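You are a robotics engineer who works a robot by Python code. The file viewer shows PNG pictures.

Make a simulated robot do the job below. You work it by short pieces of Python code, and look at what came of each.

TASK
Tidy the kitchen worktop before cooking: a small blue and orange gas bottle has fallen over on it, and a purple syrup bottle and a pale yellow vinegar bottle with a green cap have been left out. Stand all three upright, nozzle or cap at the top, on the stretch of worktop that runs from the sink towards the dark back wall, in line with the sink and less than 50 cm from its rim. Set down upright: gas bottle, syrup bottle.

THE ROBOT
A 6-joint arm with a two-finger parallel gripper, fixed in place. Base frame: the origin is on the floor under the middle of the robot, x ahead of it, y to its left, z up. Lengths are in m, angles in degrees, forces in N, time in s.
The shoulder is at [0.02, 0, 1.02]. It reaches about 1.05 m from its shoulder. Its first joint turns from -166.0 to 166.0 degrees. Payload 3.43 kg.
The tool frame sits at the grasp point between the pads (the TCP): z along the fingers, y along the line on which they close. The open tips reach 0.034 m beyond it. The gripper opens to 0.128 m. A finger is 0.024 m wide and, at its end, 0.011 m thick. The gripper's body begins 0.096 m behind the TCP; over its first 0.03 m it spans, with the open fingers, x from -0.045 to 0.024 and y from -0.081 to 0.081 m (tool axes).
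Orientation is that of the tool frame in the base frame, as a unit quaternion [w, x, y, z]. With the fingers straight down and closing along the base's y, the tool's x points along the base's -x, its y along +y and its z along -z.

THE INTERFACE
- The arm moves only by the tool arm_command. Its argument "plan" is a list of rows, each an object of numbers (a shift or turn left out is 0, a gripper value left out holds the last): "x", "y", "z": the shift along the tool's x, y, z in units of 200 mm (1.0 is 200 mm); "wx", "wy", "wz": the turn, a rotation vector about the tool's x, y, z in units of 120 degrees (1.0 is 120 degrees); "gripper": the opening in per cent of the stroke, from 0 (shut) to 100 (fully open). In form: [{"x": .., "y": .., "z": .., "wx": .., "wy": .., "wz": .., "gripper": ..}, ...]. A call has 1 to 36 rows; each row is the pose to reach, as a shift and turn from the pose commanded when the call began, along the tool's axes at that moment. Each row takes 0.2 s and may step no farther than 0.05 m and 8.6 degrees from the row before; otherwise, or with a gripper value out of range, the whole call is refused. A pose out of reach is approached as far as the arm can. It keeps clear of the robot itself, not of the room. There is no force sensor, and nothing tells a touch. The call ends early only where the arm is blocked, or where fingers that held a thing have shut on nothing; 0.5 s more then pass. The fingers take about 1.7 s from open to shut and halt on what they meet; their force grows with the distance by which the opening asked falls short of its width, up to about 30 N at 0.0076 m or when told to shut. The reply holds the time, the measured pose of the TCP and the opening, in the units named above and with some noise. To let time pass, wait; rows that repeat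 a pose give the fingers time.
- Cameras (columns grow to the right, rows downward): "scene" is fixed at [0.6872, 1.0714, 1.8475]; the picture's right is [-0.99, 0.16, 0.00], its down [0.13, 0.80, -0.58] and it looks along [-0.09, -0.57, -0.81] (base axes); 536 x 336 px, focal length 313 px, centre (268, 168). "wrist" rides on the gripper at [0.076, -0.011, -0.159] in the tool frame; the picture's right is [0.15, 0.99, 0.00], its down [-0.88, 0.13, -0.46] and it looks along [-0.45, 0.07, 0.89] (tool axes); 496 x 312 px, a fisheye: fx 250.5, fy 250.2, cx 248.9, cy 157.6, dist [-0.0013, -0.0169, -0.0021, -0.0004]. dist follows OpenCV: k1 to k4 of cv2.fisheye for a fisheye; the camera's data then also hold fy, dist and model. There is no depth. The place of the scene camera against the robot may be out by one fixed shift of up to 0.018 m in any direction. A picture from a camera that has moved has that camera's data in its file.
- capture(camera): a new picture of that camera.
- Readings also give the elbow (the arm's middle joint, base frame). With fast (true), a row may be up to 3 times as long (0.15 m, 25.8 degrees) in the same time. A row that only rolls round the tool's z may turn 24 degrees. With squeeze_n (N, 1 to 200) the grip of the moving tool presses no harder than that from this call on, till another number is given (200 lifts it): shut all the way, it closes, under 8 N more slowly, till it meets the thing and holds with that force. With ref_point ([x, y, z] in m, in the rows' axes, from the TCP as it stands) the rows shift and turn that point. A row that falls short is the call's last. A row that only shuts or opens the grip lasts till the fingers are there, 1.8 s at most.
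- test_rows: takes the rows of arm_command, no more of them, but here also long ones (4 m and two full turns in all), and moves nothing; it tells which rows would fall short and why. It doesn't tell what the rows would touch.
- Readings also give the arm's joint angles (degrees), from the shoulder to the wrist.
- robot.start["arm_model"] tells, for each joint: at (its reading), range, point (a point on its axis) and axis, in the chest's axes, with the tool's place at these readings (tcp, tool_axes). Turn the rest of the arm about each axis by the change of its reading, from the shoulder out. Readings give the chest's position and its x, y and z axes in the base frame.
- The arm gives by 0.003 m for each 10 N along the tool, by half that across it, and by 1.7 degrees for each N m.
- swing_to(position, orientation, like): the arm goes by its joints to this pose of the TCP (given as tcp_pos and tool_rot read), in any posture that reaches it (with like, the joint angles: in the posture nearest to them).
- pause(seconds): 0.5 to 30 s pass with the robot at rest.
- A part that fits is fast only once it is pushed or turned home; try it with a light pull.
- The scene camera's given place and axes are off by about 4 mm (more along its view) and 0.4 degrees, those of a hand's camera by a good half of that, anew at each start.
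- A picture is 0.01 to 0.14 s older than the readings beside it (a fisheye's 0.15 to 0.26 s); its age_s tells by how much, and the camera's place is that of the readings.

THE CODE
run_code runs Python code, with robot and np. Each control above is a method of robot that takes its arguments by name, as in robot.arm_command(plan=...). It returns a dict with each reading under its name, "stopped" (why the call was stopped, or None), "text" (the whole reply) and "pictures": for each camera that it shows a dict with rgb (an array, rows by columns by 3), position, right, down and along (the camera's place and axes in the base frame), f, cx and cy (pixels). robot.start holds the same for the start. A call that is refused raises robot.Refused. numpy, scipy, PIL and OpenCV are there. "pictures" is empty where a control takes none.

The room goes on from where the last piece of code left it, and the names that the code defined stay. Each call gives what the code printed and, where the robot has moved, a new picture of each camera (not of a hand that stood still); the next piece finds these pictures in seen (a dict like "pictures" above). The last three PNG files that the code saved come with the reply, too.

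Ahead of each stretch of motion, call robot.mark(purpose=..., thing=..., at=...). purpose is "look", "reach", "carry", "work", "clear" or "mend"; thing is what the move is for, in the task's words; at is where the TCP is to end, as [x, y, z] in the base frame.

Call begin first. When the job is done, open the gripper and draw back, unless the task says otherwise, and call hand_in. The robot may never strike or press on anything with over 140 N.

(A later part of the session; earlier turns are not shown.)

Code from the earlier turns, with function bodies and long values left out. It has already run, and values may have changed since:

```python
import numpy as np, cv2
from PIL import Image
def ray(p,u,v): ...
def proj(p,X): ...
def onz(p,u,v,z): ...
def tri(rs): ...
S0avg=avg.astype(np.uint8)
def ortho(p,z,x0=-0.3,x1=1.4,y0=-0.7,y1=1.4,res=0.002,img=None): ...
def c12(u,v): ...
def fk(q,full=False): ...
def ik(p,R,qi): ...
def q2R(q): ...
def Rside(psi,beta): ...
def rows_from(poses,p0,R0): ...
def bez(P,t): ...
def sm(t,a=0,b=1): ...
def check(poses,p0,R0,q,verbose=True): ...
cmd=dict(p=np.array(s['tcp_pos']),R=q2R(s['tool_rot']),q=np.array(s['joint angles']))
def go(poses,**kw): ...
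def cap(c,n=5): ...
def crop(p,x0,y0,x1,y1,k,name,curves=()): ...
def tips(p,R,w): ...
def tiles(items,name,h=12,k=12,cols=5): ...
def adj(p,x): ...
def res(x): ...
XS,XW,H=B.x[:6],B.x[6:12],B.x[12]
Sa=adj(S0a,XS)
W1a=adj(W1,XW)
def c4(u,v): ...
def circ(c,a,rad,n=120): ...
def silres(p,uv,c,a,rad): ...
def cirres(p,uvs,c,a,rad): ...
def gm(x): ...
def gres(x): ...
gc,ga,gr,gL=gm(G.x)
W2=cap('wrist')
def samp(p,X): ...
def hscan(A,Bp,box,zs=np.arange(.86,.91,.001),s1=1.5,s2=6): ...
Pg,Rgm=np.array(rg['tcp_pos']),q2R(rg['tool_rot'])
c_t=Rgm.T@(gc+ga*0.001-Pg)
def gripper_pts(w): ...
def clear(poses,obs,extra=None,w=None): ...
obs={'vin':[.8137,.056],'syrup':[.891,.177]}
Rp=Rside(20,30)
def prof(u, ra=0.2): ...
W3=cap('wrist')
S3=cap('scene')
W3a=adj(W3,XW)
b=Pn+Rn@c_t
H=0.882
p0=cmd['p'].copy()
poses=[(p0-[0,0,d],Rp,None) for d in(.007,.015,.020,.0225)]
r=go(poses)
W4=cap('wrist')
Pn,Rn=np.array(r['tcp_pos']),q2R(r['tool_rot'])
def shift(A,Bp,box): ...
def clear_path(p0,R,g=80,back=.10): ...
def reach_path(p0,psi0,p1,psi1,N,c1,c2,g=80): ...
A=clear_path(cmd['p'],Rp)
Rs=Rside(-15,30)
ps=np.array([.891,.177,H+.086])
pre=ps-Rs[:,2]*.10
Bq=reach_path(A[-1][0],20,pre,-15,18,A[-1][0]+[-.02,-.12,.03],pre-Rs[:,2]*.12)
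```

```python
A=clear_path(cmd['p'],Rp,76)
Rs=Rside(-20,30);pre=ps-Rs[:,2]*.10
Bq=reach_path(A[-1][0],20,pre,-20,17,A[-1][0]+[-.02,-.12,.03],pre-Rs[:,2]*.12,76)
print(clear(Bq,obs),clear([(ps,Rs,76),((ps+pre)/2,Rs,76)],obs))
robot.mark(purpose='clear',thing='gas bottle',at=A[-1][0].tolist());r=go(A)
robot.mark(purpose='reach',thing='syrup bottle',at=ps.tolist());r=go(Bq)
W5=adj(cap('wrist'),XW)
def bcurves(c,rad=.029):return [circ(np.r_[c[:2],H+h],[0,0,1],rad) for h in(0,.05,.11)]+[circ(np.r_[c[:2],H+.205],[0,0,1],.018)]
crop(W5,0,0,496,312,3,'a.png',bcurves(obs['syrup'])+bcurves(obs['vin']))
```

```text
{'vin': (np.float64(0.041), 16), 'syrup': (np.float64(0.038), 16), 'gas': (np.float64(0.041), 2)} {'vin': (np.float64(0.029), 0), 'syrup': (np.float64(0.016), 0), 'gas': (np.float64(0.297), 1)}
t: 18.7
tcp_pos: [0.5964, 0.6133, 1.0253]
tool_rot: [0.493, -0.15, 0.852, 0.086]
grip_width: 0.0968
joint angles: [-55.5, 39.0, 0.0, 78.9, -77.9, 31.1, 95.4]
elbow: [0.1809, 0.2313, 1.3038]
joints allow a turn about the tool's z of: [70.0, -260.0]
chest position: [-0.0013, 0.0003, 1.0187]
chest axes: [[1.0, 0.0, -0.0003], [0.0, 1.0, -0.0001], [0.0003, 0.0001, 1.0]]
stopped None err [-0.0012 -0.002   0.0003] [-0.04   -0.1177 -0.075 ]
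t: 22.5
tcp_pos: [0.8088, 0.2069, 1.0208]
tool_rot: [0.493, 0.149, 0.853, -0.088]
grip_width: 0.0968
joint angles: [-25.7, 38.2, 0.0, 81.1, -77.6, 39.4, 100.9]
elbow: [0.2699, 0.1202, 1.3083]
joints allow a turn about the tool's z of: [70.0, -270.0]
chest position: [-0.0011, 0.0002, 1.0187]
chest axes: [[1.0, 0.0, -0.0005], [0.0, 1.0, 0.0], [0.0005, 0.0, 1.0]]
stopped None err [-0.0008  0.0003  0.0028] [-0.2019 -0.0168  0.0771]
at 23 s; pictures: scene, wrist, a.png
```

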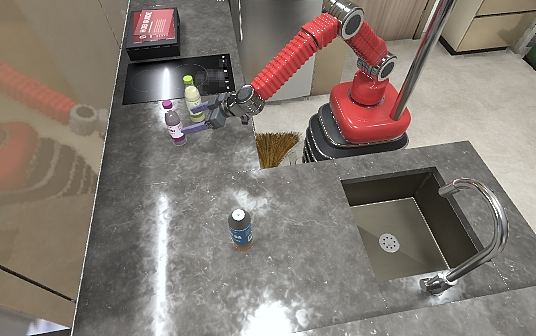

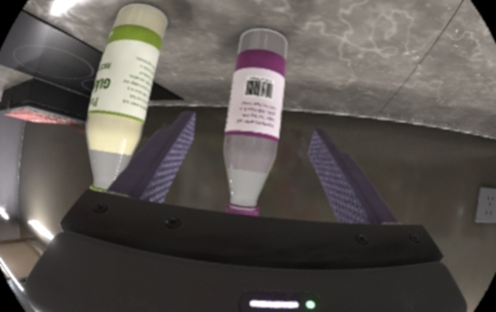

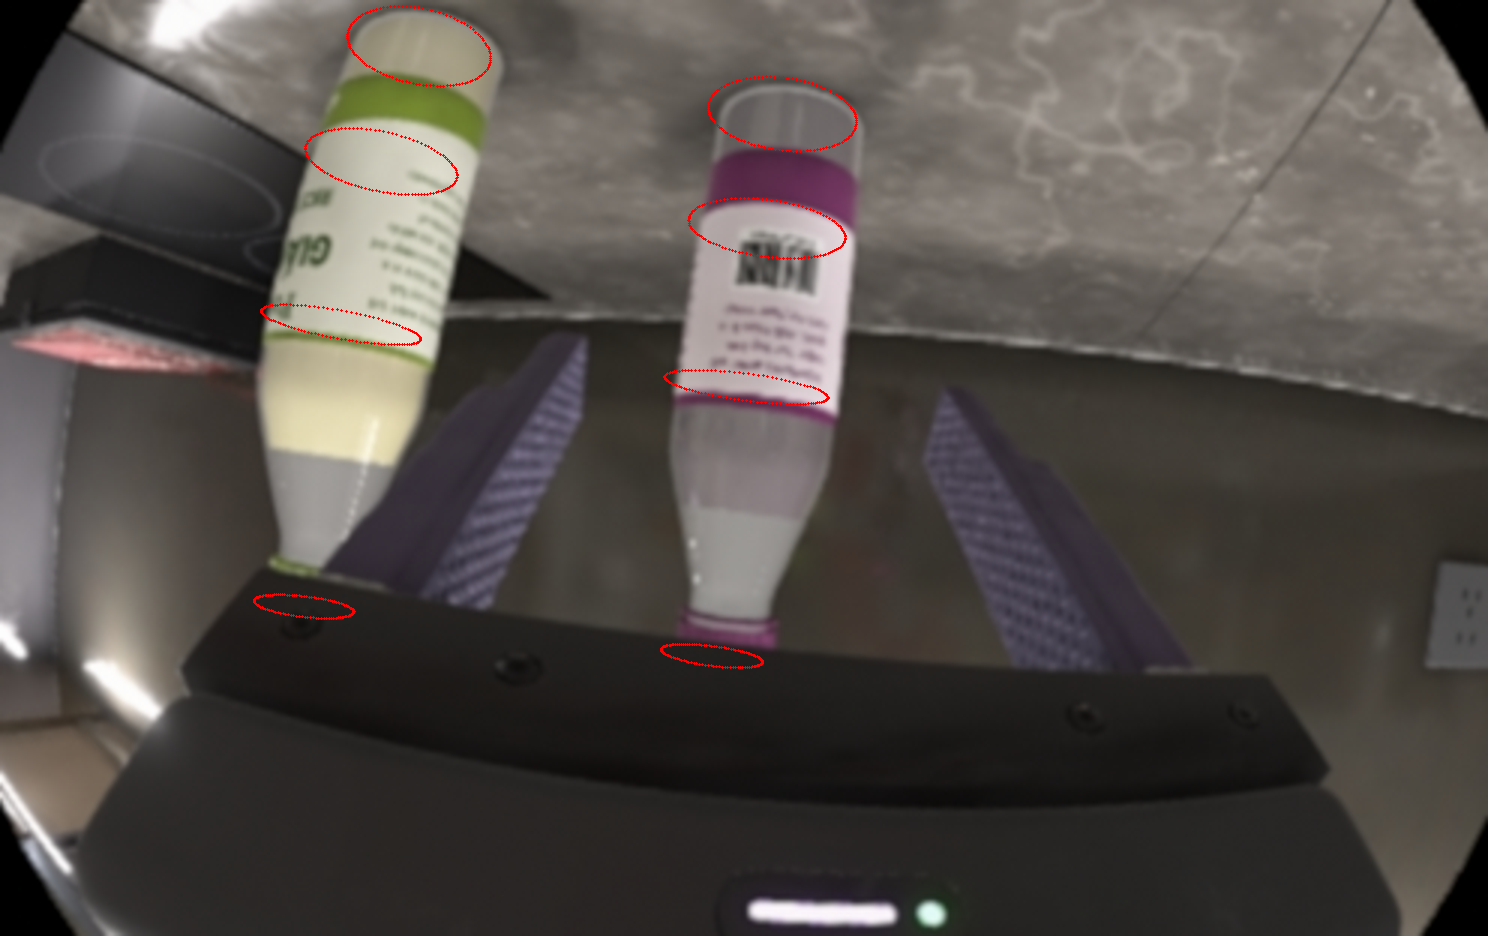

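```python
def axis_xy(obsv):
    A=[];b=[]
    for p,uv in obsv:
        o,d=ray(p,*uv);n=np.array([-d[1],d[0]]);n/=np.linalg.norm(n);A.append(n);b.append(n@o[:2])
    x=np.linalg.lstsq(np.array(A),np.array(b),rcond=None)[0];return x,np.array(A)@x-b
sy=axis_xy([(Sa,c12(203,455)),(W5,(756/3,410/3)),(W5,(783/3,195/3)),(W5,(728/3,630/3))]);print(sy)
vi=axis_xy([(Sa,c12(455,160)),(W1a,c4(1035,157)),(W5,(349/3,352/3)),(W5,(408/3,115/3))]);print(vi)
obs['syrup']=sy[0];obs['vin']=vi[0]
hd=Rs[:,2]*[1,1,0];hd/=np.linalg.norm(hd)
ps=np.r_[sy[0],H+.086]-hd*.003
print(ps)
assert np.linalg.norm(sy[0]-[.892,.18])<.006
poses=[(bez([cmd['p'],ps-Rs[:,2]*.05,ps],sm(i/6)),Rs,76) for i in range(1,7)]+[(ps,Rs,0)]
robot.mark(purpose='reach',thing='syrup bottle',at=ps.tolist());r=go(poses);rs=r
W6=adj(cap('wrist'),XW);crop(W6,0,0,496,312,3,'a.png',bcurves(obs['syrup'])+bcurves(obs['vin']))
```

```text
(array([0.8895, 0.182 ]), array([-0.    , -0.    ,  0.0001, -0.0001]))
(array([0.8151, 0.0602]), array([ 0.0018,  0.001 , -0.0008, -0.0007]))
[0.8867 0.183  0.968 ]
t: 25.7
tcp_pos: [0.8864, 0.1823, 0.9681]
tool_rot: [0.493, 0.151, 0.852, -0.088]
grip_width: 0.0551
joint angles: [-21.2, 50.7, 0.0, 66.2, -75.3, 36.3, 95.6]
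elbow: [0.3279, 0.1214, 1.2384]
joints allow a turn about the tool's z of: [70.0, -260.0]
chest position: [-0.0011, 0.0002, 1.0187]
chest axes: [[1.0, 0.0, -0.0005], [0.0, 1.0, 0.0], [0.0005, 0.0, 1.0]]
stopped None err [-0.0003 -0.0007  0.0001] [-0.0991 -0.0932 -0.1357]
at 26 s; pictures: scene, wrist, a.png
```

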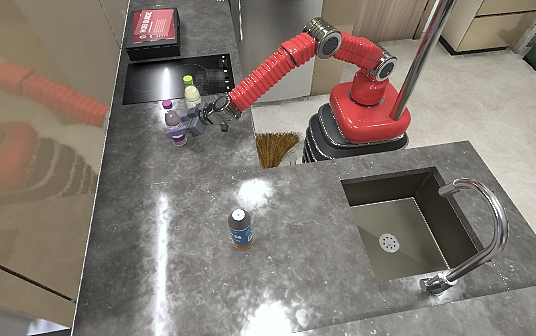

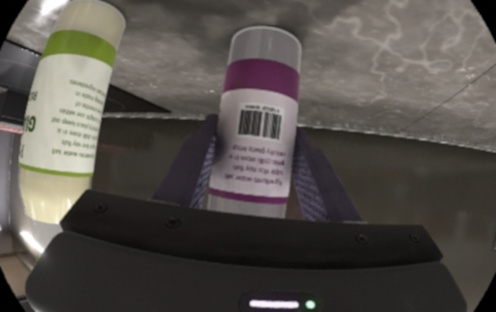

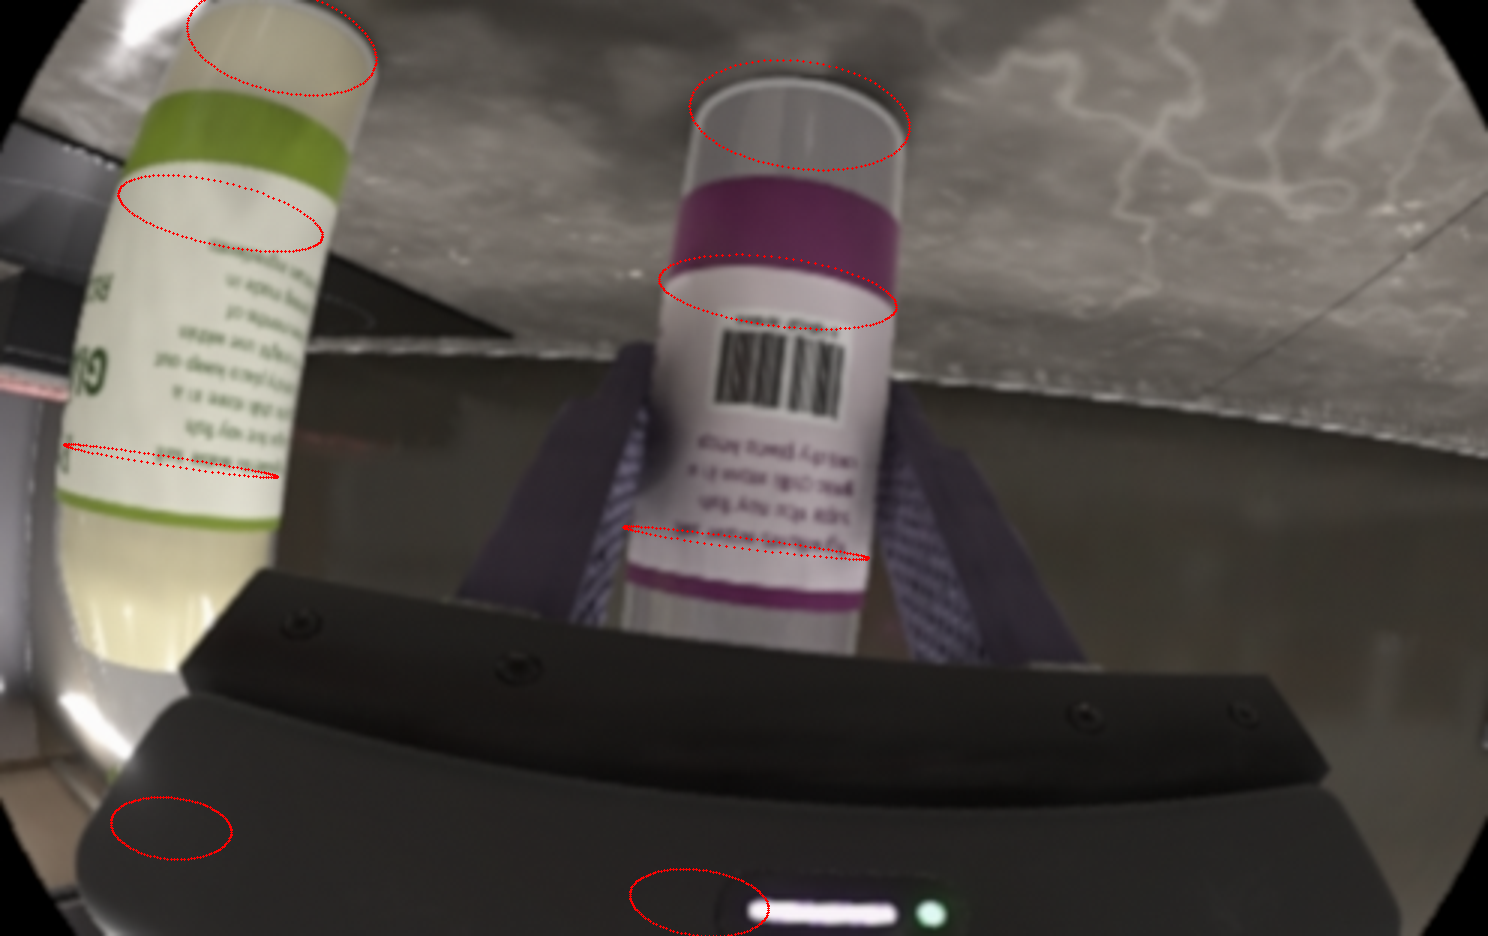

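```python
def carry(p0,psi0,xy,psi1,N,mid1,mid2):
    R1=Rside(psi1,30);p1=np.r_[xy,p0[2]-.0012]
    CP=[p0,p0+[0,0,.08],np.r_[mid1,p0[2]+.09],np.r_[mid2,p0[2]+.08],p1+[0,0,.06],p1+[0,0,.035],p1]
    return [(bez(CP,t),Rside(psi0+(psi1-psi0)*sm(t,.18,.85),30),None) for t in[prof(i/N,.17) for i in range(1,N+1)]]
up_t=Rs.T@[0,0,1]
botpts=np.vstack([circ(up_t*h,up_t,.03,12) for h in(-.086,0,.05)])
C=carry(cmd['p'],-20,[.567,.649],26,27,[.80,.33],[.56,.45])
q=check(C,cmd['p'],cmd['R'],cmd['q']);cl=clear(C,{k:obs[k] for k in('vin','gas')},botpts,.056);print(cl)
assert min(v[0] for v in cl.values())>.025
robot.mark(purpose='carry',thing='syrup bottle',at=C[-1][0].tolist());r=go(C)
W7=adj(cap('wrist'),XW);crop(W7,0,0,496,312,3,'a.png');print(shift(W6,W7,(228,70,290,200)))
```

```text
[0.8866 0.183  0.9703] step 0.002 0.0 [-21.  51.  66. -75.  36.  95.] err 0.0000 wrist [0.68 0.26 1.1 ] None
[0.8862 0.1838 0.9769] step 0.007 0.0 [-21.  50.  66. -74.  36.  94.] err 0.0000 wrist [0.68 0.26 1.1 ] None
[0.8841 0.1869 0.9871] step 0.011 0.0 [-22.  50.  66. -73.  37.  93.] err 0.0000 wrist [0.68 0.26 1.11] None
[0.8784 0.1948 0.9994] step 0.016 0.0 [-22.  49.  66. -72.  38.  92.] err 0.0000 wrist [0.67 0.27 1.12] None
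[0.8667 0.2098 1.0123] step 0.023 0.0 [-24.  47.  67. -71.  39.  92.] err 0.0000 wrist [0.66 0.28 1.14] None
[0.8496 0.2302 1.0227] step 0.029 0.0 [-26.  45.  68. -71.  41.  92.] err 0.0000 wrist [0.65 0.3  1.15] None
[0.8281 0.2546 1.0306] step 0.033 0.3 [-29.  44.  70. -71.  43.  94.] err 0.0000 wrist [0.62 0.33 1.16] None
[0.8032 0.2823 1.0363] step 0.038 1.3 [-31.  41.  73. -71.  44.  95.] err 0.0000 wrist [0.6  0.35 1.16] None
[0.776  0.3124 1.04  ] step 0.041 2.3 [-34.  39.  76. -72.  44.  97.] err 0.0000 wrist [0.57 0.37 1.17] None
[0.7477 0.3443 1.042 ] step 0.043 3.1 [-37.  37.  80. -74.  44.  99.] err 0.0000 wrist [0.54 0.39 1.17] None
[0.7193 0.3774 1.0425] step 0.044 3.7 [-40.  35.  83. -75.  43. 100.] err 0.0000 wrist [0.5  0.41 1.17] None
[0.6919 0.411  1.0417] step 0.043 4.1 [-43.  34.  85. -76.  42. 101.] err 0.0000 wrist [0.48 0.43 1.17] None
[0.6663 0.4445 1.0398] step 0.042 4.4 [-46.  33.  87. -78.  40. 102.] err 0.0000 wrist [0.45 0.45 1.17] None
[0.6432 0.4774 1.037 ] step 0.040 4.6 [-49.  33.  88. -79.  39. 103.] err 0.0000 wrist [0.43 0.46 1.16] None
[0.6231 0.5088 1.0333] step 0.037 4.6 [-51.  33.  88. -80.  36. 103.] err 0.0000 wrist [0.41 0.48 1.16] None
[0.6064 0.5382 1.0288] step 0.034 4.4 [-53.  34.  88. -82.  34. 103.] err 0.0000 wrist [0.39 0.49 1.15] None
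[0.593  0.5649 1.0237] step 0.030 4.0 [-54.  34.  87. -83.  32. 103.] err 0.0000 wrist [0.38 0.5  1.15] None
[0.5829 0.5884 1.018 ] step 0.026 3.5 [-55.  36.  86. -84.  30. 102.] err 0.0000 wrist [0.38 0.51 1.14] None
[0.5758 0.6083 1.0118] step 0.022 2.8 [-56.  37.  85. -85.  28. 102.] err 0.0000 wrist [0.38 0.52 1.14] None
[0.5712 0.6241 1.0051] step 0.018 2.0 [-56.  38.  84. -86.  27. 102.] err 0.0000 wrist [0.37 0.53 1.13] None
[0.5687 0.6358 0.9978] step 0.014 1.0 [-57.  39.  83. -86.  26. 102.] err 0.0000 wrist [0.37 0.54 1.12] None
[0.5675 0.6434 0.9901] step 0.011 0.1 [-57.  41.  81. -86.  27. 103.] err 0.0000 wrist [0.37 0.55 1.12] None
[0.5671 0.6474 0.9823] step 0.009 0.0 [-57.  42.  81. -87.  27. 104.] err 0.0000 wrist [0.37 0.55 1.11] None
[0.567  0.6487 0.9757] step 0.007 0.0 [-58.  42.  81. -88.  27. 105.] err 0.0000 wrist [0.37 0.55 1.1 ] None
[0.567  0.649  0.9708] step 0.005 0.0 [-58.  43.  81. -89.  27. 106.] err 0.0000 wrist [0.37 0.55 1.1 ] None
[0.567  0.649  0.9678] step 0.003 0.0 [-58.  43.  81. -90.  27. 107.] err 0.0000 wrist [0.37 0.55 1.09] None
[0.567  0.649  0.9668] step 0.001 0.0 [-58.  43.  81. -90.  27. 107.] err 0.0000 wrist [0.37 0.55 1.09] None
{'vin': (np.float64(0.032), 0), 'gas': (np.float64(0.042), 26)}
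t: 31.3
tcp_pos: [0.5659, 0.6495, 0.9684]
tool_rot: [0.487, -0.195, 0.844, 0.112]
grip_width: 0.0551
joint angles: [-57.7, 42.7, 0.0, 81.1, -89.4, 27.2, 106.4]
elbow: [0.1795, 0.2552, 1.2862]
joints allow a turn about the tool's z of: [60.0, -280.0]
chest position: [-0.0013, 0.0003, 1.0187]
chest axes: [[1.0, 0.0, -0.0003], [0.0, 1.0, -0.0001], [0.0003, 0.0001, 1.0]]
stopped None err [-0.0011  0.0005  0.0016] [-0.0627  0.0144 -0.0099]
[0.3543 0.0121]
at 31 s; pictures: scene, wrist, a.png
```

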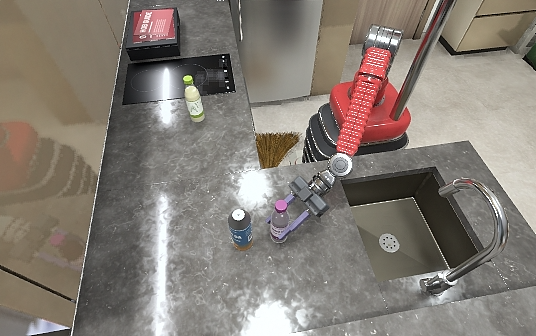

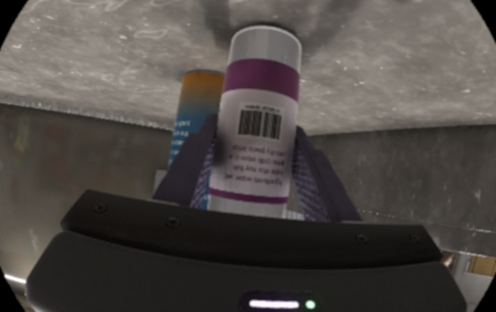

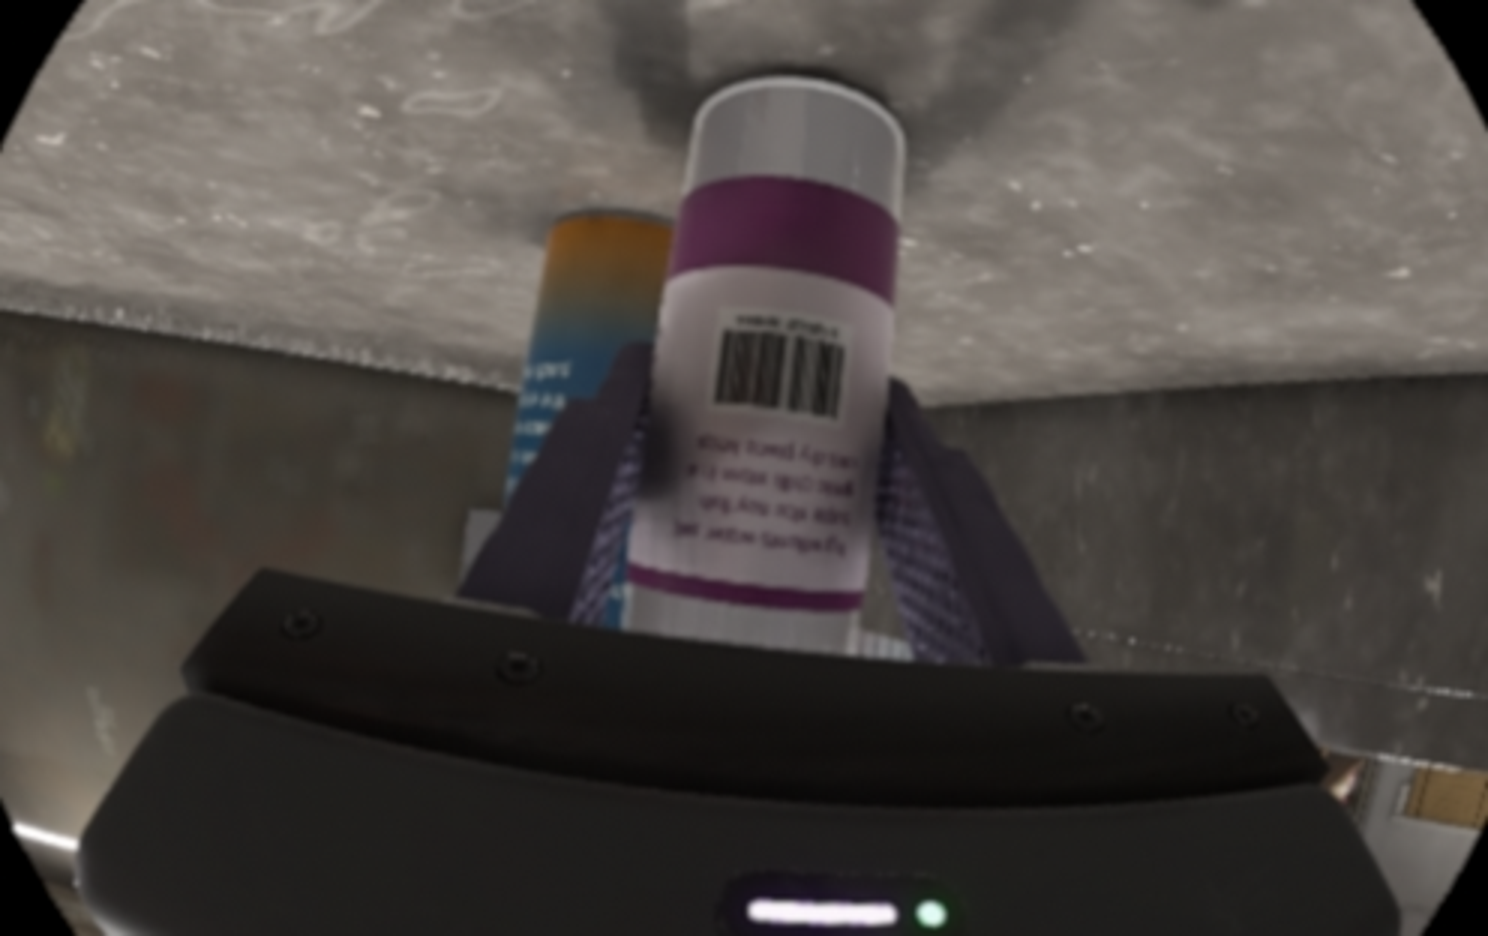

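```python
obs['syrup']=[.570,.650]
A=clear_path(cmd['p'],cmd['R'],76)
Rv=Rside(-20,30);pv=np.r_[obs['vin'],H+.088]-hd*.002;pre=pv-Rv[:,2]*.10
Bq=reach_path(A[-1][0],26,pre,-20,20,A[-1][0]+[.0,-.14,.03],pre-Rv[:,2]*.12,76)
q=check(A+Bq,cmd['p'],cmd['R'],cmd['q']);cl=clear(Bq,obs);print(clear(A,obs),cl)
assert min(v[0] for v in cl.values())>.025
robot.mark(purpose='clear',thing='syrup bottle',at=A[-1][0].tolist());r=go(A)
t=robot.test_rows(plan=rows_from(Bq,cmd['p'],cmd['R']))['text'];print(t);assert 'every row' in t
robot.mark(purpose='reach',thing='vinegar bottle',at=pv.tolist());r=go(Bq)
W8=adj(cap('wrist'),XW);crop(W8,0,0,496,312,3,'a.png',bcurves(obs['vin'],.031))
```

```text
[0.567  0.649  0.9668] step 0.000 0.0 [-58.  43.  81. -90.  27. 107.] err 0.0000 wrist [0.37 0.55 1.09] 76
[0.5589 0.6451 0.972 ] step 0.010 0.0 [-58.  42.  83. -90.  27. 108.] err 0.0000 wrist [0.36 0.55 1.1 ] 76
[0.5396 0.6356 0.9844] step 0.025 0.0 [-59.  38.  87. -91.  28. 109.] err 0.0000 wrist [0.34 0.54 1.11] 76
[0.5166 0.6244 0.9992] step 0.030 0.0 [-60.  35.  91. -91.  29. 110.] err 0.0000 wrist [0.32 0.53 1.12] 76
[0.4973 0.615  1.0116] step 0.025 0.0 [-62.  31.  94. -91.  30. 110.] err 0.0000 wrist [0.3  0.52 1.14] 76
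[0.4892 0.611  1.0168] step 0.010 0.0 [-62.  30.  96. -90.  31. 110.] err 0.0000 wrist [0.29 0.52 1.14] 76
[0.4892 0.6082 1.0174] step 0.003 0.3 [-62.  30.  96. -90.  31. 111.] err 0.0000 wrist [0.29 0.51 1.14] 76
[0.4895 0.5994 1.0192] step 0.009 0.9 [-62.  29.  97. -90.  31. 111.] err 0.0000 wrist [0.29 0.51 1.14] 76
[0.4907 0.5837 1.0222] step 0.016 1.5 [-61.  28.  99. -90.  32. 112.] err 0.0000 wrist [0.29 0.5  1.15] 76
[0.4939 0.5599 1.0264] step 0.024 2.1 [-61.  26. 101. -90.  33. 113.] err 0.0000 wrist [0.29 0.48 1.15] 76
[0.5004 0.5263 1.0316] step 0.035 2.8 [-59.  23. 105. -91.  34. 114.] err 0.0000 wrist [0.29 0.46 1.16] 76
[0.5104 0.4861 1.0371] step 0.042 3.1 [-57.  20. 109. -91.  35. 115.] err 0.0000 wrist [0.3  0.43 1.16] 76
[0.5231 0.4436 1.0421] step 0.045 3.1 [-54.  17. 112. -92.  35. 116.] err 0.0000 wrist [0.31 0.4  1.17] 76
[0.5382 0.3997 1.0463] step 0.047 3.1 [-50.  15. 115. -93.  35. 117.] err 0.0000 wrist [0.32 0.37 1.17] 76
[0.5552 0.3554 1.0498] step 0.048 3.1 [-46.  13. 117. -94.  34. 117.] err 0.0000 wrist [0.34 0.33 1.18] 76
[0.5739 0.3116 1.0522] step 0.048 3.1 [-42.  11. 118. -95.  33. 118.] err 0.0000 wrist [0.36 0.3  1.18] 76
[0.5939 0.2692 1.0533] step 0.047 3.1 [-37.  11. 119. -96.  32. 118.] err 0.0000 wrist [0.38 0.27 1.18] 76
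[0.6148 0.2291 1.0532] step 0.045 3.1 [-33.  11. 119. -97.  31. 118.] err 0.0000 wrist [0.4  0.24 1.18] 76
[0.6364 0.1922 1.0514] step 0.043 3.1 [-28.  12. 118. -98.  30. 118.] err 0.0000 wrist [0.42 0.22 1.18] 76
[0.6582 0.1594 1.048 ] step 0.040 3.1 [-25.  13. 116. -98.  29. 118.] err 0.0000 wrist [0.44 0.19 1.17] 76
[0.68   0.1317 1.0427] step 0.036 3.1 [-22.  16. 114. -98.  29. 118.] err 0.0000 wrist [0.47 0.18 1.17] 76
[0.6992 0.1118 1.0361] step 0.028 2.8 [-20.  18. 111. -97.  30. 118.] err 0.0000 wrist [0.49 0.17 1.16] 76
[0.7138 0.1001 1.0298] step 0.020 2.1 [-19.  21. 109. -96.  31. 117.] err 0.0000 wrist [0.51 0.16 1.16] 76
[0.724  0.094  1.0246] step 0.013 1.5 [-18.  22. 107. -96.  32. 117.] err 0.0000 wrist [0.52 0.16 1.15] 76
[0.7299 0.0913 1.0212] step 0.007 0.9 [-18.  23. 106. -95.  32. 117.] err 0.0000 wrist [0.53 0.16 1.15] 76
[0.7319 0.0905 1.02  ] step 0.002 0.3 [-18.  24. 105. -95.  32. 117.] err 0.0000 wrist [0.53 0.16 1.15] 76
{'vin': (np.float64(0.521), 0), 'syrup': (np.float64(0.015), 0), 'gas': (np.float64(0.042), 0)} {'vin': (np.float64(0.039), 19), 'syrup': (np.float64(0.033), 2), 'gas': (np.float64(0.13), 0)}
t: 33.6
tcp_pos: [0.4875, 0.611, 1.017]
tool_rot: [0.488, -0.194, 0.843, 0.111]
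grip_width: 0.0972
joint angles: [-62.2, 29.9, 0.0, 95.8, -90.3, 30.9, 110.3]
elbow: [0.1288, 0.2041, 1.3495]
joints allow a turn about the tool's z of: [60.0, -280.0]
chest position: [-0.0013, 0.0003, 1.0187]
chest axes: [[1.0, 0.0, -0.0003], [0.0, 1.0, -0.0001], [0.0003, 0.0001, 1.0]]
stopped None err [-0.0017 -0.      0.0002] [-0.0684 -0.1476 -0.1531]
every row is in reach
t: 38.0
tcp_pos: [0.7312, 0.0902, 1.0201]
tool_rot: [0.491, 0.15, 0.853, -0.087]
grip_width: 0.0972
joint angles: [-18.1, 23.4, 0.0, 105.6, -94.2, 32.4, 116.4]
elbow: [0.2049, 0.0626, 1.3725]
joints allow a turn about the tool's z of: [50.0, -290.0]
chest position: [-0.0012, 0.0002, 1.0187]
chest axes: [[1.0, 0.0, -0.0004], [0.0, 1.0, 0.0], [0.0004, 0.0, 1.0]]
stopped None err [-0.0007 -0.0003  0.0001] [-0.0134  0.1516  0.0159]
at 38 s; pictures: scene, wrist, a.png
```

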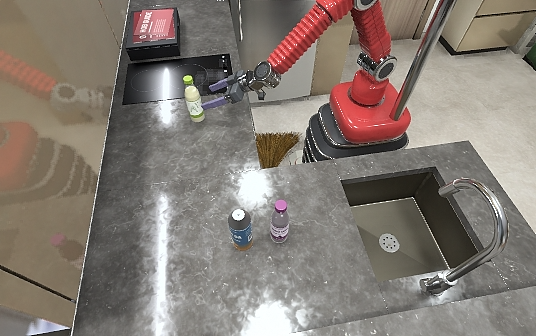

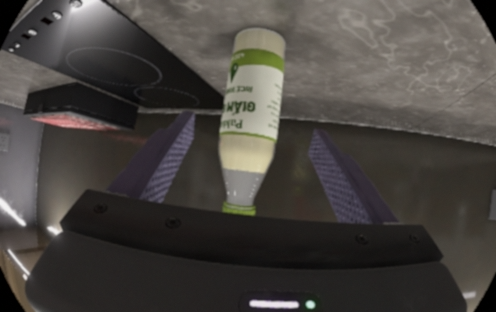

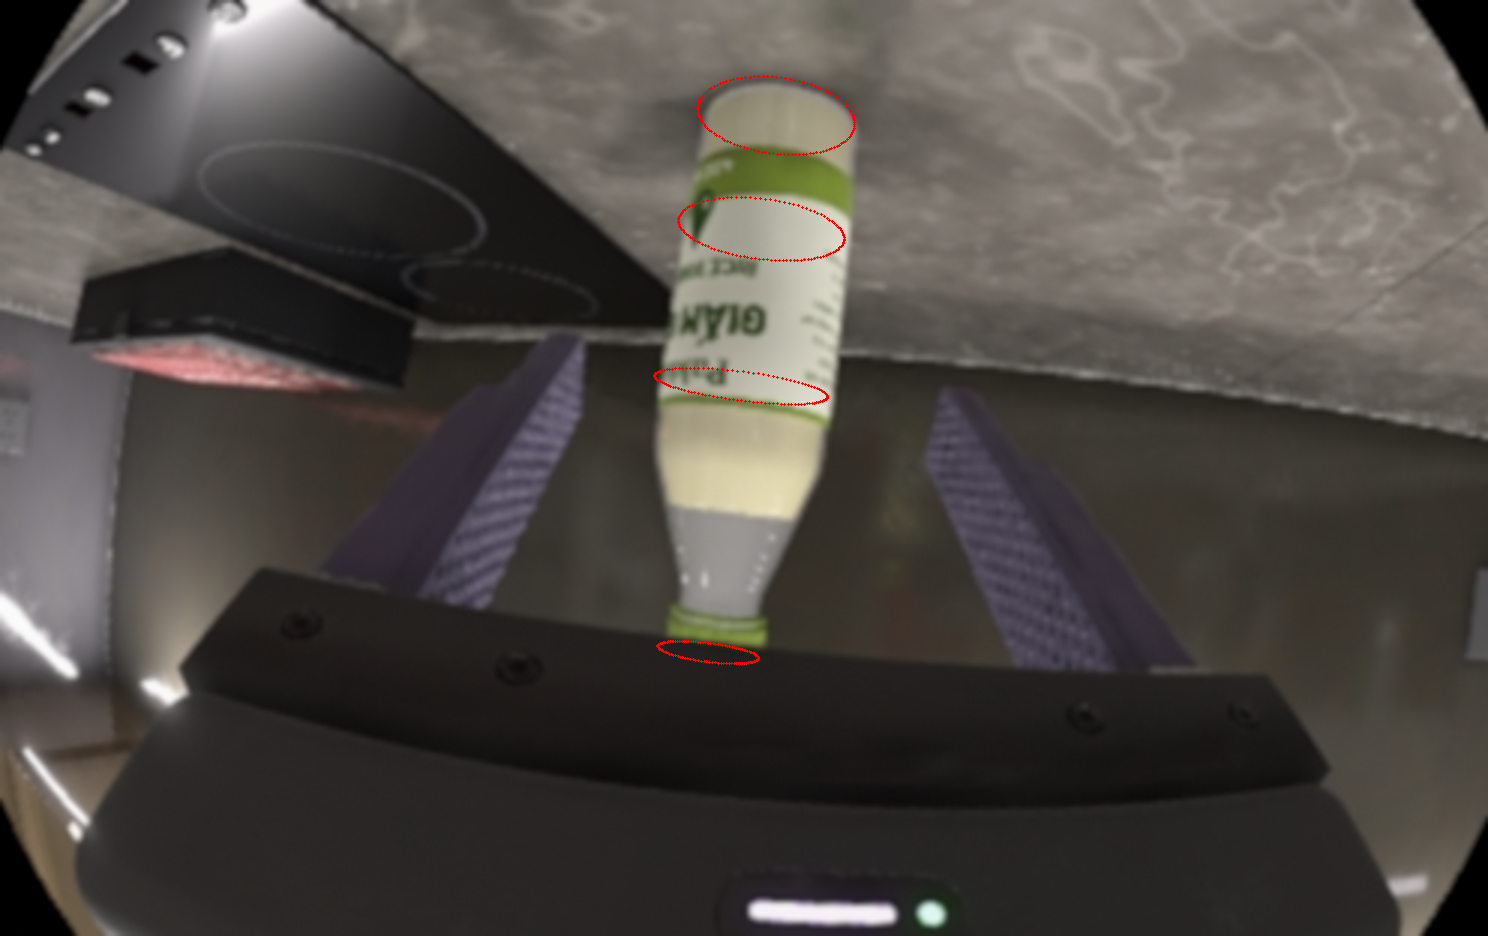

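```python
pv=pv+Rv[:,1]*.001
poses=[(bez([cmd['p'],pv-Rv[:,2]*.05,pv],sm(i/6)),Rv,76) for i in range(1,7)]+[(pv,Rv,0)]
robot.mark(purpose='reach',thing='vinegar bottle',at=pv.tolist());r=go(poses);rv=r
W9=adj(cap('wrist'),XW)
tb=onz(Sa,1320/3,865/3,H+.01);print('tap base',tb)
for uv in[(1325,578),(1400,545),(1480,600),(1505,700)]:
    o,d=ray(Sa,uv[0]/3,uv[1]/3);print(o+d*(tb[0]-o[0])/d[0])
C=carry(cmd['p'],-20,[.450,.649],34,28,[.70,.24],[.45,.45])
q=check(C,cmd['p'],cmd['R'],cmd['q']);cl=clear(C,{k:obs[k] for k in('syrup','gas')},botpts,.06);print(cl)
print(clear(clear_path(C[-1][0],C[-1][1],76),{'syrup':obs['syrup']}))
print(robot.test_rows(plan=rows_from(C,cmd['p'],cmd['R']))['text'])
```

```text
t: 41.1
tcp_pos: [0.8128, 0.0607, 0.9713]
tool_rot: [0.491, 0.151, 0.854, -0.086]
grip_width: 0.059
joint angles: [-12.9, 35.8, 0.0, 93.0, -97.8, 28.3, 116.8]
elbow: [0.2801, 0.0592, 1.3238]
joints allow a turn about the tool's z of: [50.0, -290.0]
chest position: [-0.0011, 0.0002, 1.0187]
chest axes: [[1.0, 0.0, -0.0004], [0.0, 1.0, 0.0], [0.0004, 0.0, 1.0]]
stopped None err [-0.0008 -0.0011  0.0013] [ 0.1507  0.1807 -0.0082]
tap base [0.1346 0.8991 0.892 ]
[0.1346 0.703  1.1169]
[0.1346 0.7339 1.218 ]
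[0.1346 0.8073 1.255 ]
[0.1346 0.8713 1.2216]
[0.8136 0.0619 0.9721] step 0.002 0.0 [-13.  36.  93. -98.  28. 117.] err 0.0000 wrist [0.61 0.14 1.1 ] None
[0.813  0.0627 0.9783] step 0.006 0.0 [-13.  36.  93. -97.  28. 116.] err 0.0000 wrist [0.61 0.14 1.1 ] None
[0.8108 0.0661 0.9879] step 0.010 0.0 [-13.  35.  93. -95.  29. 114.] err 0.0000 wrist [0.61 0.14 1.11] None
[0.8047 0.0747 0.9996] step 0.016 0.0 [-14.  33.  93. -92.  29. 112.] err 0.0000 wrist [0.6  0.15 1.13] None
[0.7922 0.0918 1.0121] step 0.025 0.0 [-16.  31.  94. -90.  31. 110.] err 0.0000 wrist [0.59 0.17 1.14] None
[0.7736 0.1164 1.0227] step 0.033 0.0 [-19.  29.  96. -88.  33. 110.] err 0.0000 wrist [0.57 0.19 1.15] None
[0.7504 0.1465 1.0309] step 0.039 0.1 [-23.  27.  98. -86.  36. 110.] err 0.0000 wrist [0.55 0.22 1.16] None
[0.7237 0.181  1.0369] step 0.044 1.2 [-27.  25. 100. -85.  38. 110.] err 0.0000 wrist [0.52 0.25 1.16] None
[0.6945 0.2189 1.041 ] step 0.048 2.3 [-31.  23. 102. -84.  40. 111.] err 0.0000 wrist [0.49 0.28 1.17] None
[0.6639 0.2592 1.0434] step 0.051 3.2 [-36.  22. 105. -84.  41. 112.] err 0.0000 wrist [0.45 0.31 1.17] None
[0.6331 0.3011 1.0445] step 0.052 3.9 [-40.  20. 106. -85.  41. 113.] err 0.0000 wrist [0.42 0.34 1.17] None
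[0.603  0.3436 1.0442] step 0.052 4.5 [-45.  20. 108. -85.  41. 114.] err 0.0000 wrist [0.39 0.36 1.17] None
[0.5745 0.3857 1.0428] step 0.051 4.9 [-49.  19. 108. -86.  41. 114.] err 0.0000 wrist [0.36 0.39 1.17] None
[0.5484 0.4267 1.0405] step 0.049 5.1 [-53.  20. 108. -87.  40. 115.] err 0.0000 wrist [0.33 0.41 1.17] None
[0.5251 0.4658 1.0374] step 0.046 5.2 [-56.  20. 108. -88.  38. 115.] err 0.0000 wrist [0.31 0.43 1.16] None
[0.5052 0.5023 1.0335] step 0.042 5.1 [-58.  21. 107. -90.  36. 115.] err 0.0000 wrist [0.3  0.44 1.16] None
[0.4887 0.5354 1.0289] step 0.037 4.8 [-60.  23. 106. -92.  34. 115.] err 0.0000 wrist [0.28 0.46 1.15] None
[0.4756 0.5647 1.0238] step 0.032 4.3 [-61.  24. 104. -94.  31. 115.] err 0.0000 wrist [0.28 0.47 1.15] None
[0.4657 0.5897 1.0181] step 0.027 3.7 [-62.  26. 103. -96.  29. 116.] err 0.0000 wrist [0.27 0.49 1.14] None
[0.4588 0.6101 1.0119] step 0.022 2.9 [-63.  27. 101. -98.  27. 116.] err 0.0000 wrist [0.27 0.5  1.14] None
[0.4543 0.6259 1.0053] step 0.018 1.9 [ -64.   29.  100. -100.   26.  117.] err 0.0000 wrist [0.27 0.51 1.13] None
[0.4517 0.6371 0.9982] step 0.014 0.8 [ -64.   30.   98. -100.   26.  118.] err 0.0000 wrist [0.27 0.52 1.12] None
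[0.4505 0.6442 0.9907] step 0.010 0.0 [ -64.   32.   98. -101.   26.  118.] err 0.0000 wrist [0.27 0.52 1.12] None
[0.4501 0.6476 0.9832] step 0.008 0.0 [ -65.   33.   97. -102.   27.  120.] err 0.0000 wrist [0.27 0.53 1.11] None
[0.45   0.6487 0.9771] step 0.006 0.0 [ -65.   33.   97. -103.   27.  121.] err 0.0000 wrist [0.27 0.53 1.1 ] None
[0.45   0.649  0.9725] step 0.005 0.0 [ -65.   34.   97. -104.   27.  122.] err 0.0000 wrist [0.27 0.53 1.1 ] None
[0.45   0.649  0.9697] step 0.003 0.0 [ -65.   34.   97. -104.   27.  123.] err 0.0000 wrist [0.27 0.53 1.1 ] None
[0.45   0.649  0.9688] step 0.001 0.0 [ -65.   34.   97. -105.   27.  123.] err 0.0000 wrist [0.27 0.53 1.09] None
{'syrup': (np.float64(0.034), 27), 'gas': (np.float64(0.15), 27)}
{'syrup': (np.float64(0.032), 0)}
every row is in reach
at 41 s; pictures: scene, wrist
```

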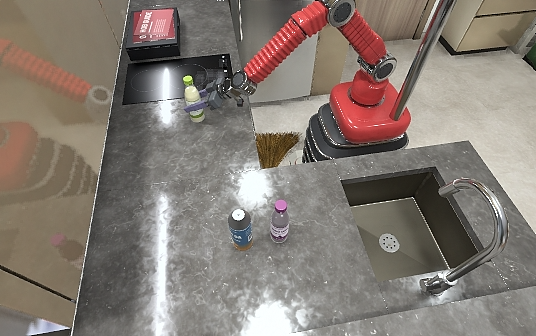

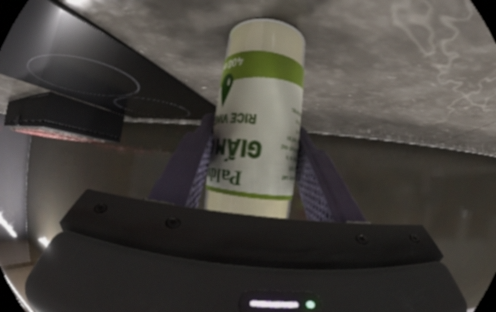

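```python
C=carry(cmd['p'],-20,[.448,.649],34,30,[.70,.24],[.45,.45])
robot.mark(purpose='carry',thing='vinegar bottle',at=C[-1][0].tolist());r=go(C)
W10=adj(cap('wrist'),XW);crop(W10,0,0,496,312,3,'a.png');print(shift(W9,W10,(228,70,290,200)))
```

```text
t: 47.3
tcp_pos: [0.4467, 0.6495, 0.9714]
tool_rot: [0.477, -0.253, 0.829, 0.145]
grip_width: 0.059
joint angles: [-65.0, 33.4, 0.0, 97.3, -102.9, 27.3, 121.3]
elbow: [0.1294, 0.2281, 1.33]
joints allow a turn about the tool's z of: [50.0, -290.0]
chest position: [-0.0014, 0.0002, 1.0187]
chest axes: [[1.0, 0.0, -0.0002], [0.0, 1.0, 0.0], [0.0002, 0.0, 1.0]]
stopped None err [-0.0013  0.0005  0.0026] [-0.1486  0.123  -0.0885]
[-0.6916 -0.6078]
at 47 s; pictures: scene, wrist, a.png
```

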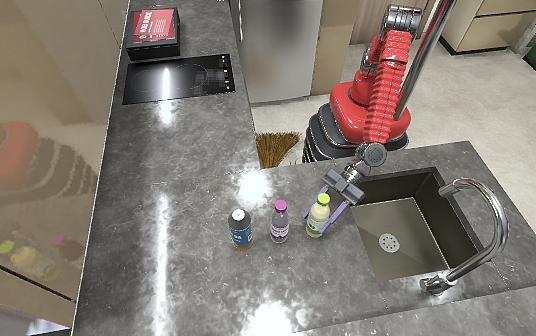

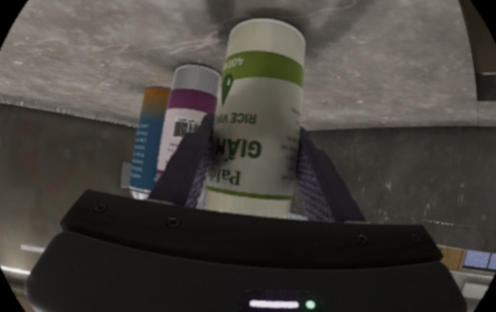

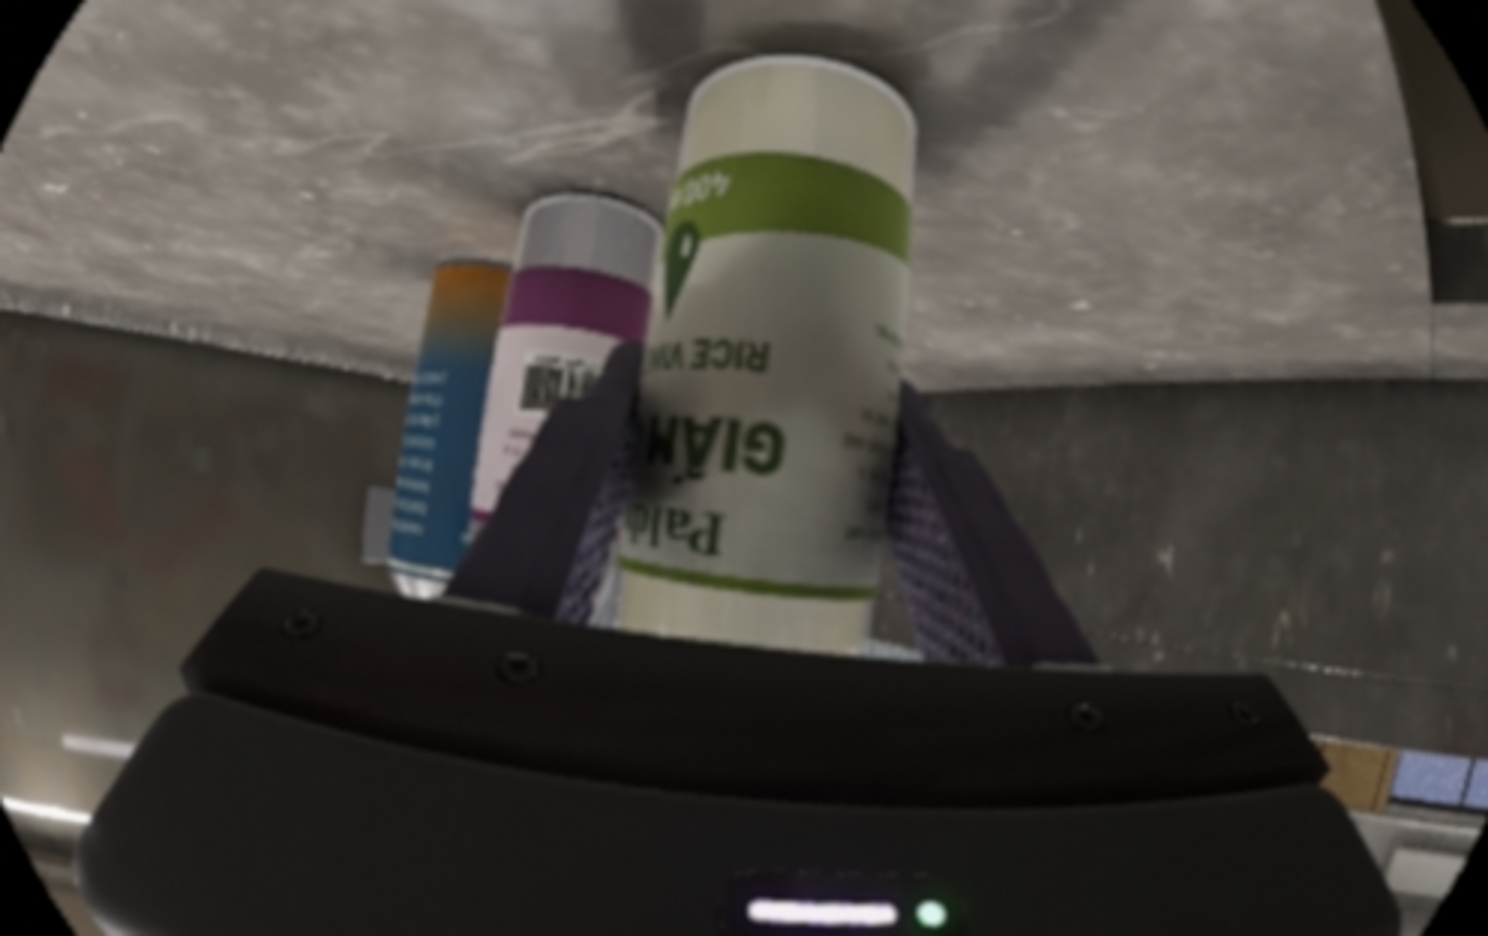

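```python
obs['vin']=[.450,.650]
p0,R=cmd['p'].copy(),cmd['R'].copy();pe=np.array([.36,.51,1.10])
A=[(p0,R,76)]+[(bez([p0,p0-R[:,2]*.09,p0-R[:,2]*.14,pe],t),R,76+24*sm(t,.4,.9)) for t in[sm(i/10) for i in range(1,11)]]
q=check(A,p0,R,cmd['q']);cl=clear(A,obs);print(cl)
dt=min(np.linalg.norm(p+gripper_pts(.128)@R.T-[.135,.703,1.117],axis=1).min() for p,R,g in A);print('tap',dt)
assert min(v[0] for v in cl.values())>.012 and dt>.08
robot.mark(purpose='clear',thing='vinegar bottle',at=pe.tolist());r=go(A)
SF=adj(cap('scene'),XS)
crop(SF,200,160,400,290,6,'a.png',[circ(np.r_[obs[k],H],[0,0,1],.031) for k in obs])
print('rim',onz(SF,340.5,180.1,H),onz(SF,378,282.3,H))
for n,uv,h in[('gas',(238,214),.19),('syrup',(281,204.5),.205),('vin',(324,198.5),.208)]:print(n,onz(SF,*uv,H+h))
Image.fromarray(np.abs(SF['rgb'].astype(int)-S0avg).clip(0,85).astype(np.uint8)*3).resize((1072,672)).save('b.png')
```

```text
[0.448  0.649  0.9688] step 0.000 0.0 [ -65.   34.   98. -104.   27.  123.] err 0.0000 wrist [0.27 0.53 1.09] 76
[0.4426 0.6454 0.9725] step 0.007 0.0 [ -65.   33.   99. -104.   28.  123.] err 0.0000 wrist [0.26 0.52 1.1 ] 76
[0.4288 0.636  0.9823] step 0.019 0.0 [ -66.   30.  101. -104.   28.  123.] err 0.0000 wrist [0.25 0.51 1.11] 76
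[0.4103 0.6228 0.9957] step 0.026 0.0 [ -67.   27.  105. -102.   29.  122.] err 0.0000 wrist [0.23 0.5  1.12] 76
[0.3913 0.6073 1.0113] step 0.029 0.0 [ -69.   23.  108. -101.   30.  121.] err 0.0000 wrist [0.21 0.49 1.14] 76
[0.3751 0.5899 1.0283] step 0.029 0.0 [-69.  19. 111. -99.  31. 120.] err 0.0000 wrist [0.19 0.47 1.15] 78
[0.3639 0.5706 1.0464] step 0.029 0.0 [-70.  15. 114. -96.  31. 117.] err 0.0000 wrist [0.18 0.45 1.17] 88
[0.3585 0.5502 1.0648] step 0.028 0.0 [-70.  11. 117. -94.  30. 114.] err 0.0000 wrist [0.18 0.43 1.19] 97
[0.3576 0.5308 1.082 ] step 0.026 0.0 [-69.   7. 119. -91.  30. 111.] err 0.0000 wrist [0.18 0.41 1.21] 100
[0.3591 0.5159 1.0949] step 0.020 0.0 [-68.   4. 120. -89.  29. 108.] err 0.0000 wrist [0.18 0.39 1.22] 100
[0.36 0.51 1.1 ] step 0.008 0.0 [-68.   3. 120. -88.  29. 106.] err 0.0000 wrist [0.18 0.39 1.23] 100
{'vin': (np.float64(0.015), 0), 'syrup': (np.float64(0.033), 0), 'gas': (np.float64(0.144), 0)}
tap 0.14102575942806944
t: 50.7
tcp_pos: [0.3591, 0.5103, 1.1003]
tool_rot: [0.479, -0.257, 0.826, 0.148]
grip_width: 0.128
joint angles: [-67.7, 3.2, 0.0, 120.3, -88.3, 28.5, 106.2]
elbow: [0.0439, 0.0581, 1.415]
joints allow a turn about the tool's z of: [60.0, -280.0]
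chest position: [-0.0015, 0.0002, 1.0187]
chest axes: [[1.0, 0.0, -0.0001], [0.0, 1.0, 0.0], [0.0001, 0.0, 1.0]]
stopped None err [-0.0009  0.0003  0.0003] [ 0.0252 -0.2112  0.5092]
rim [0.3045 0.4735 0.882 ] [0.3048 0.8494 0.882 ]
gas [0.692  0.6495 1.072 ]
syrup [0.5706 0.6484 1.087 ]
vin [0.4486 0.6517 1.09  ]
at 51 s; pictures: scene, wrist, a.png, b.png
```

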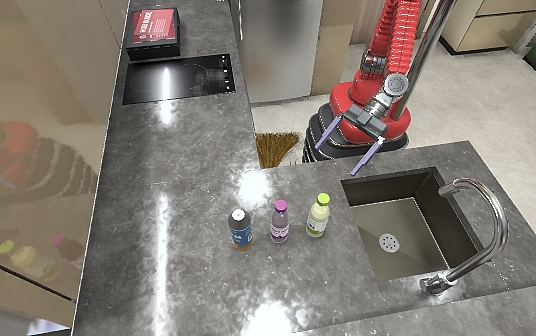

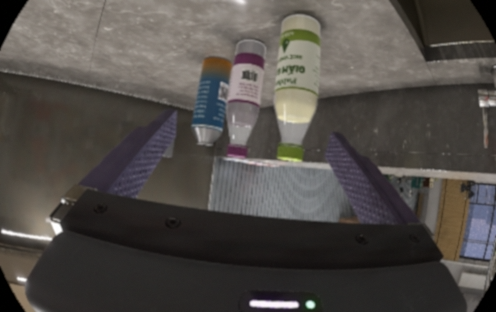

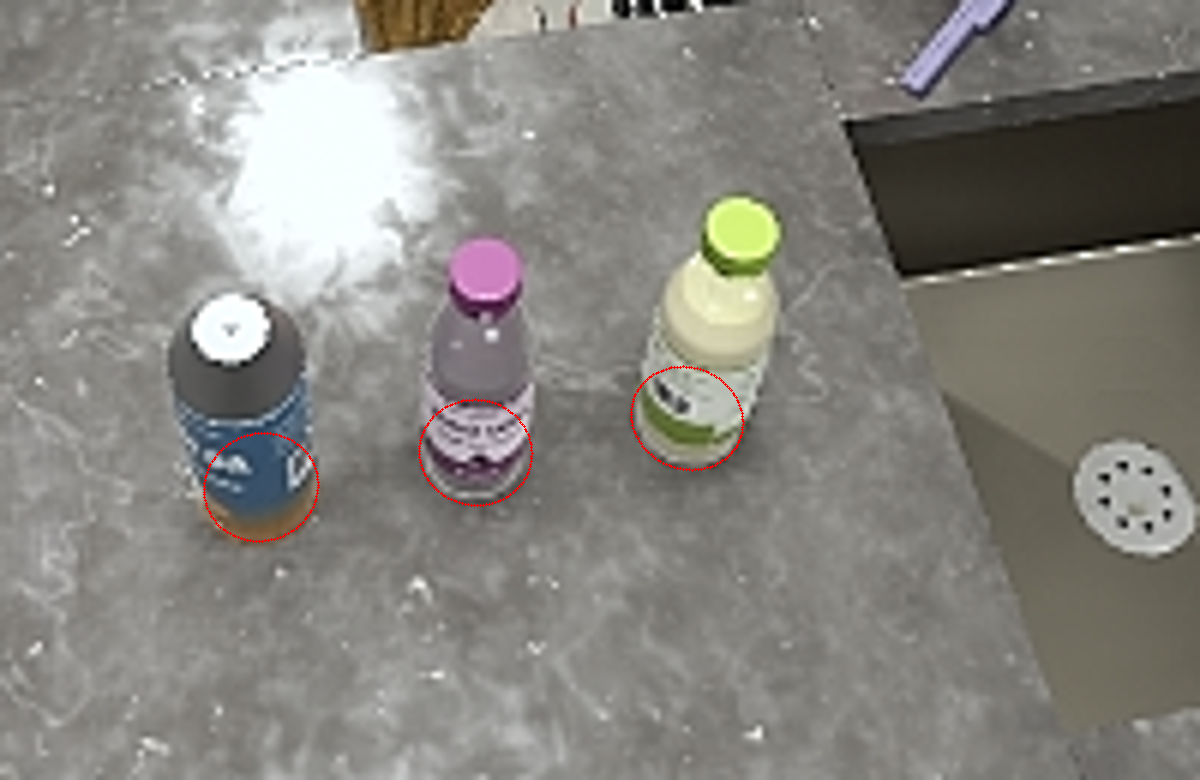

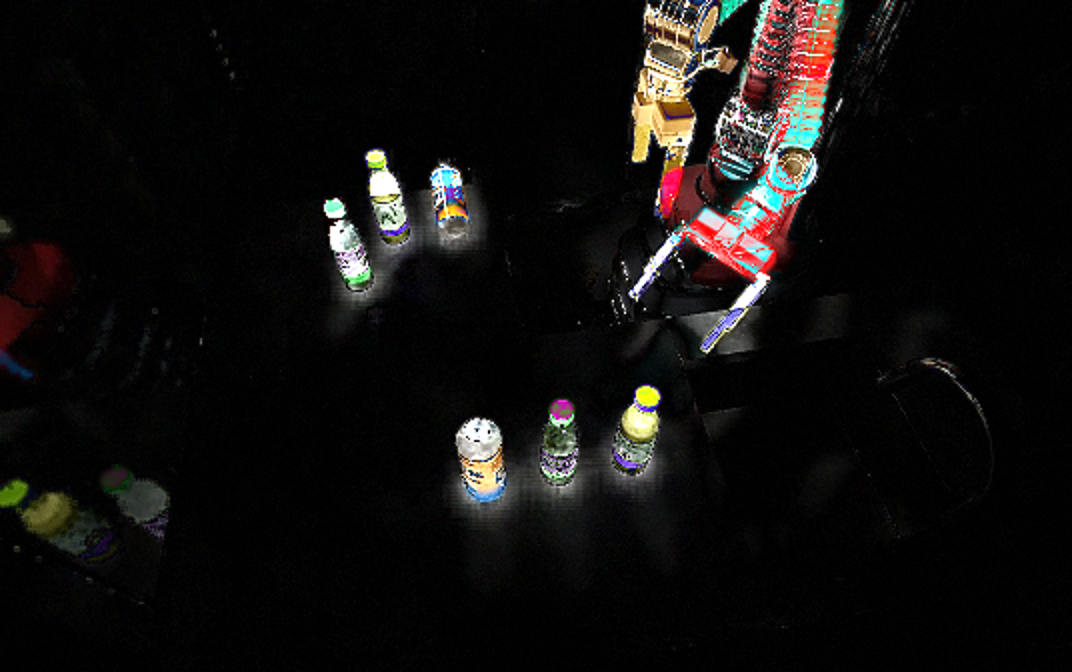

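Request:
hand_in()

```text
Handed in.
```

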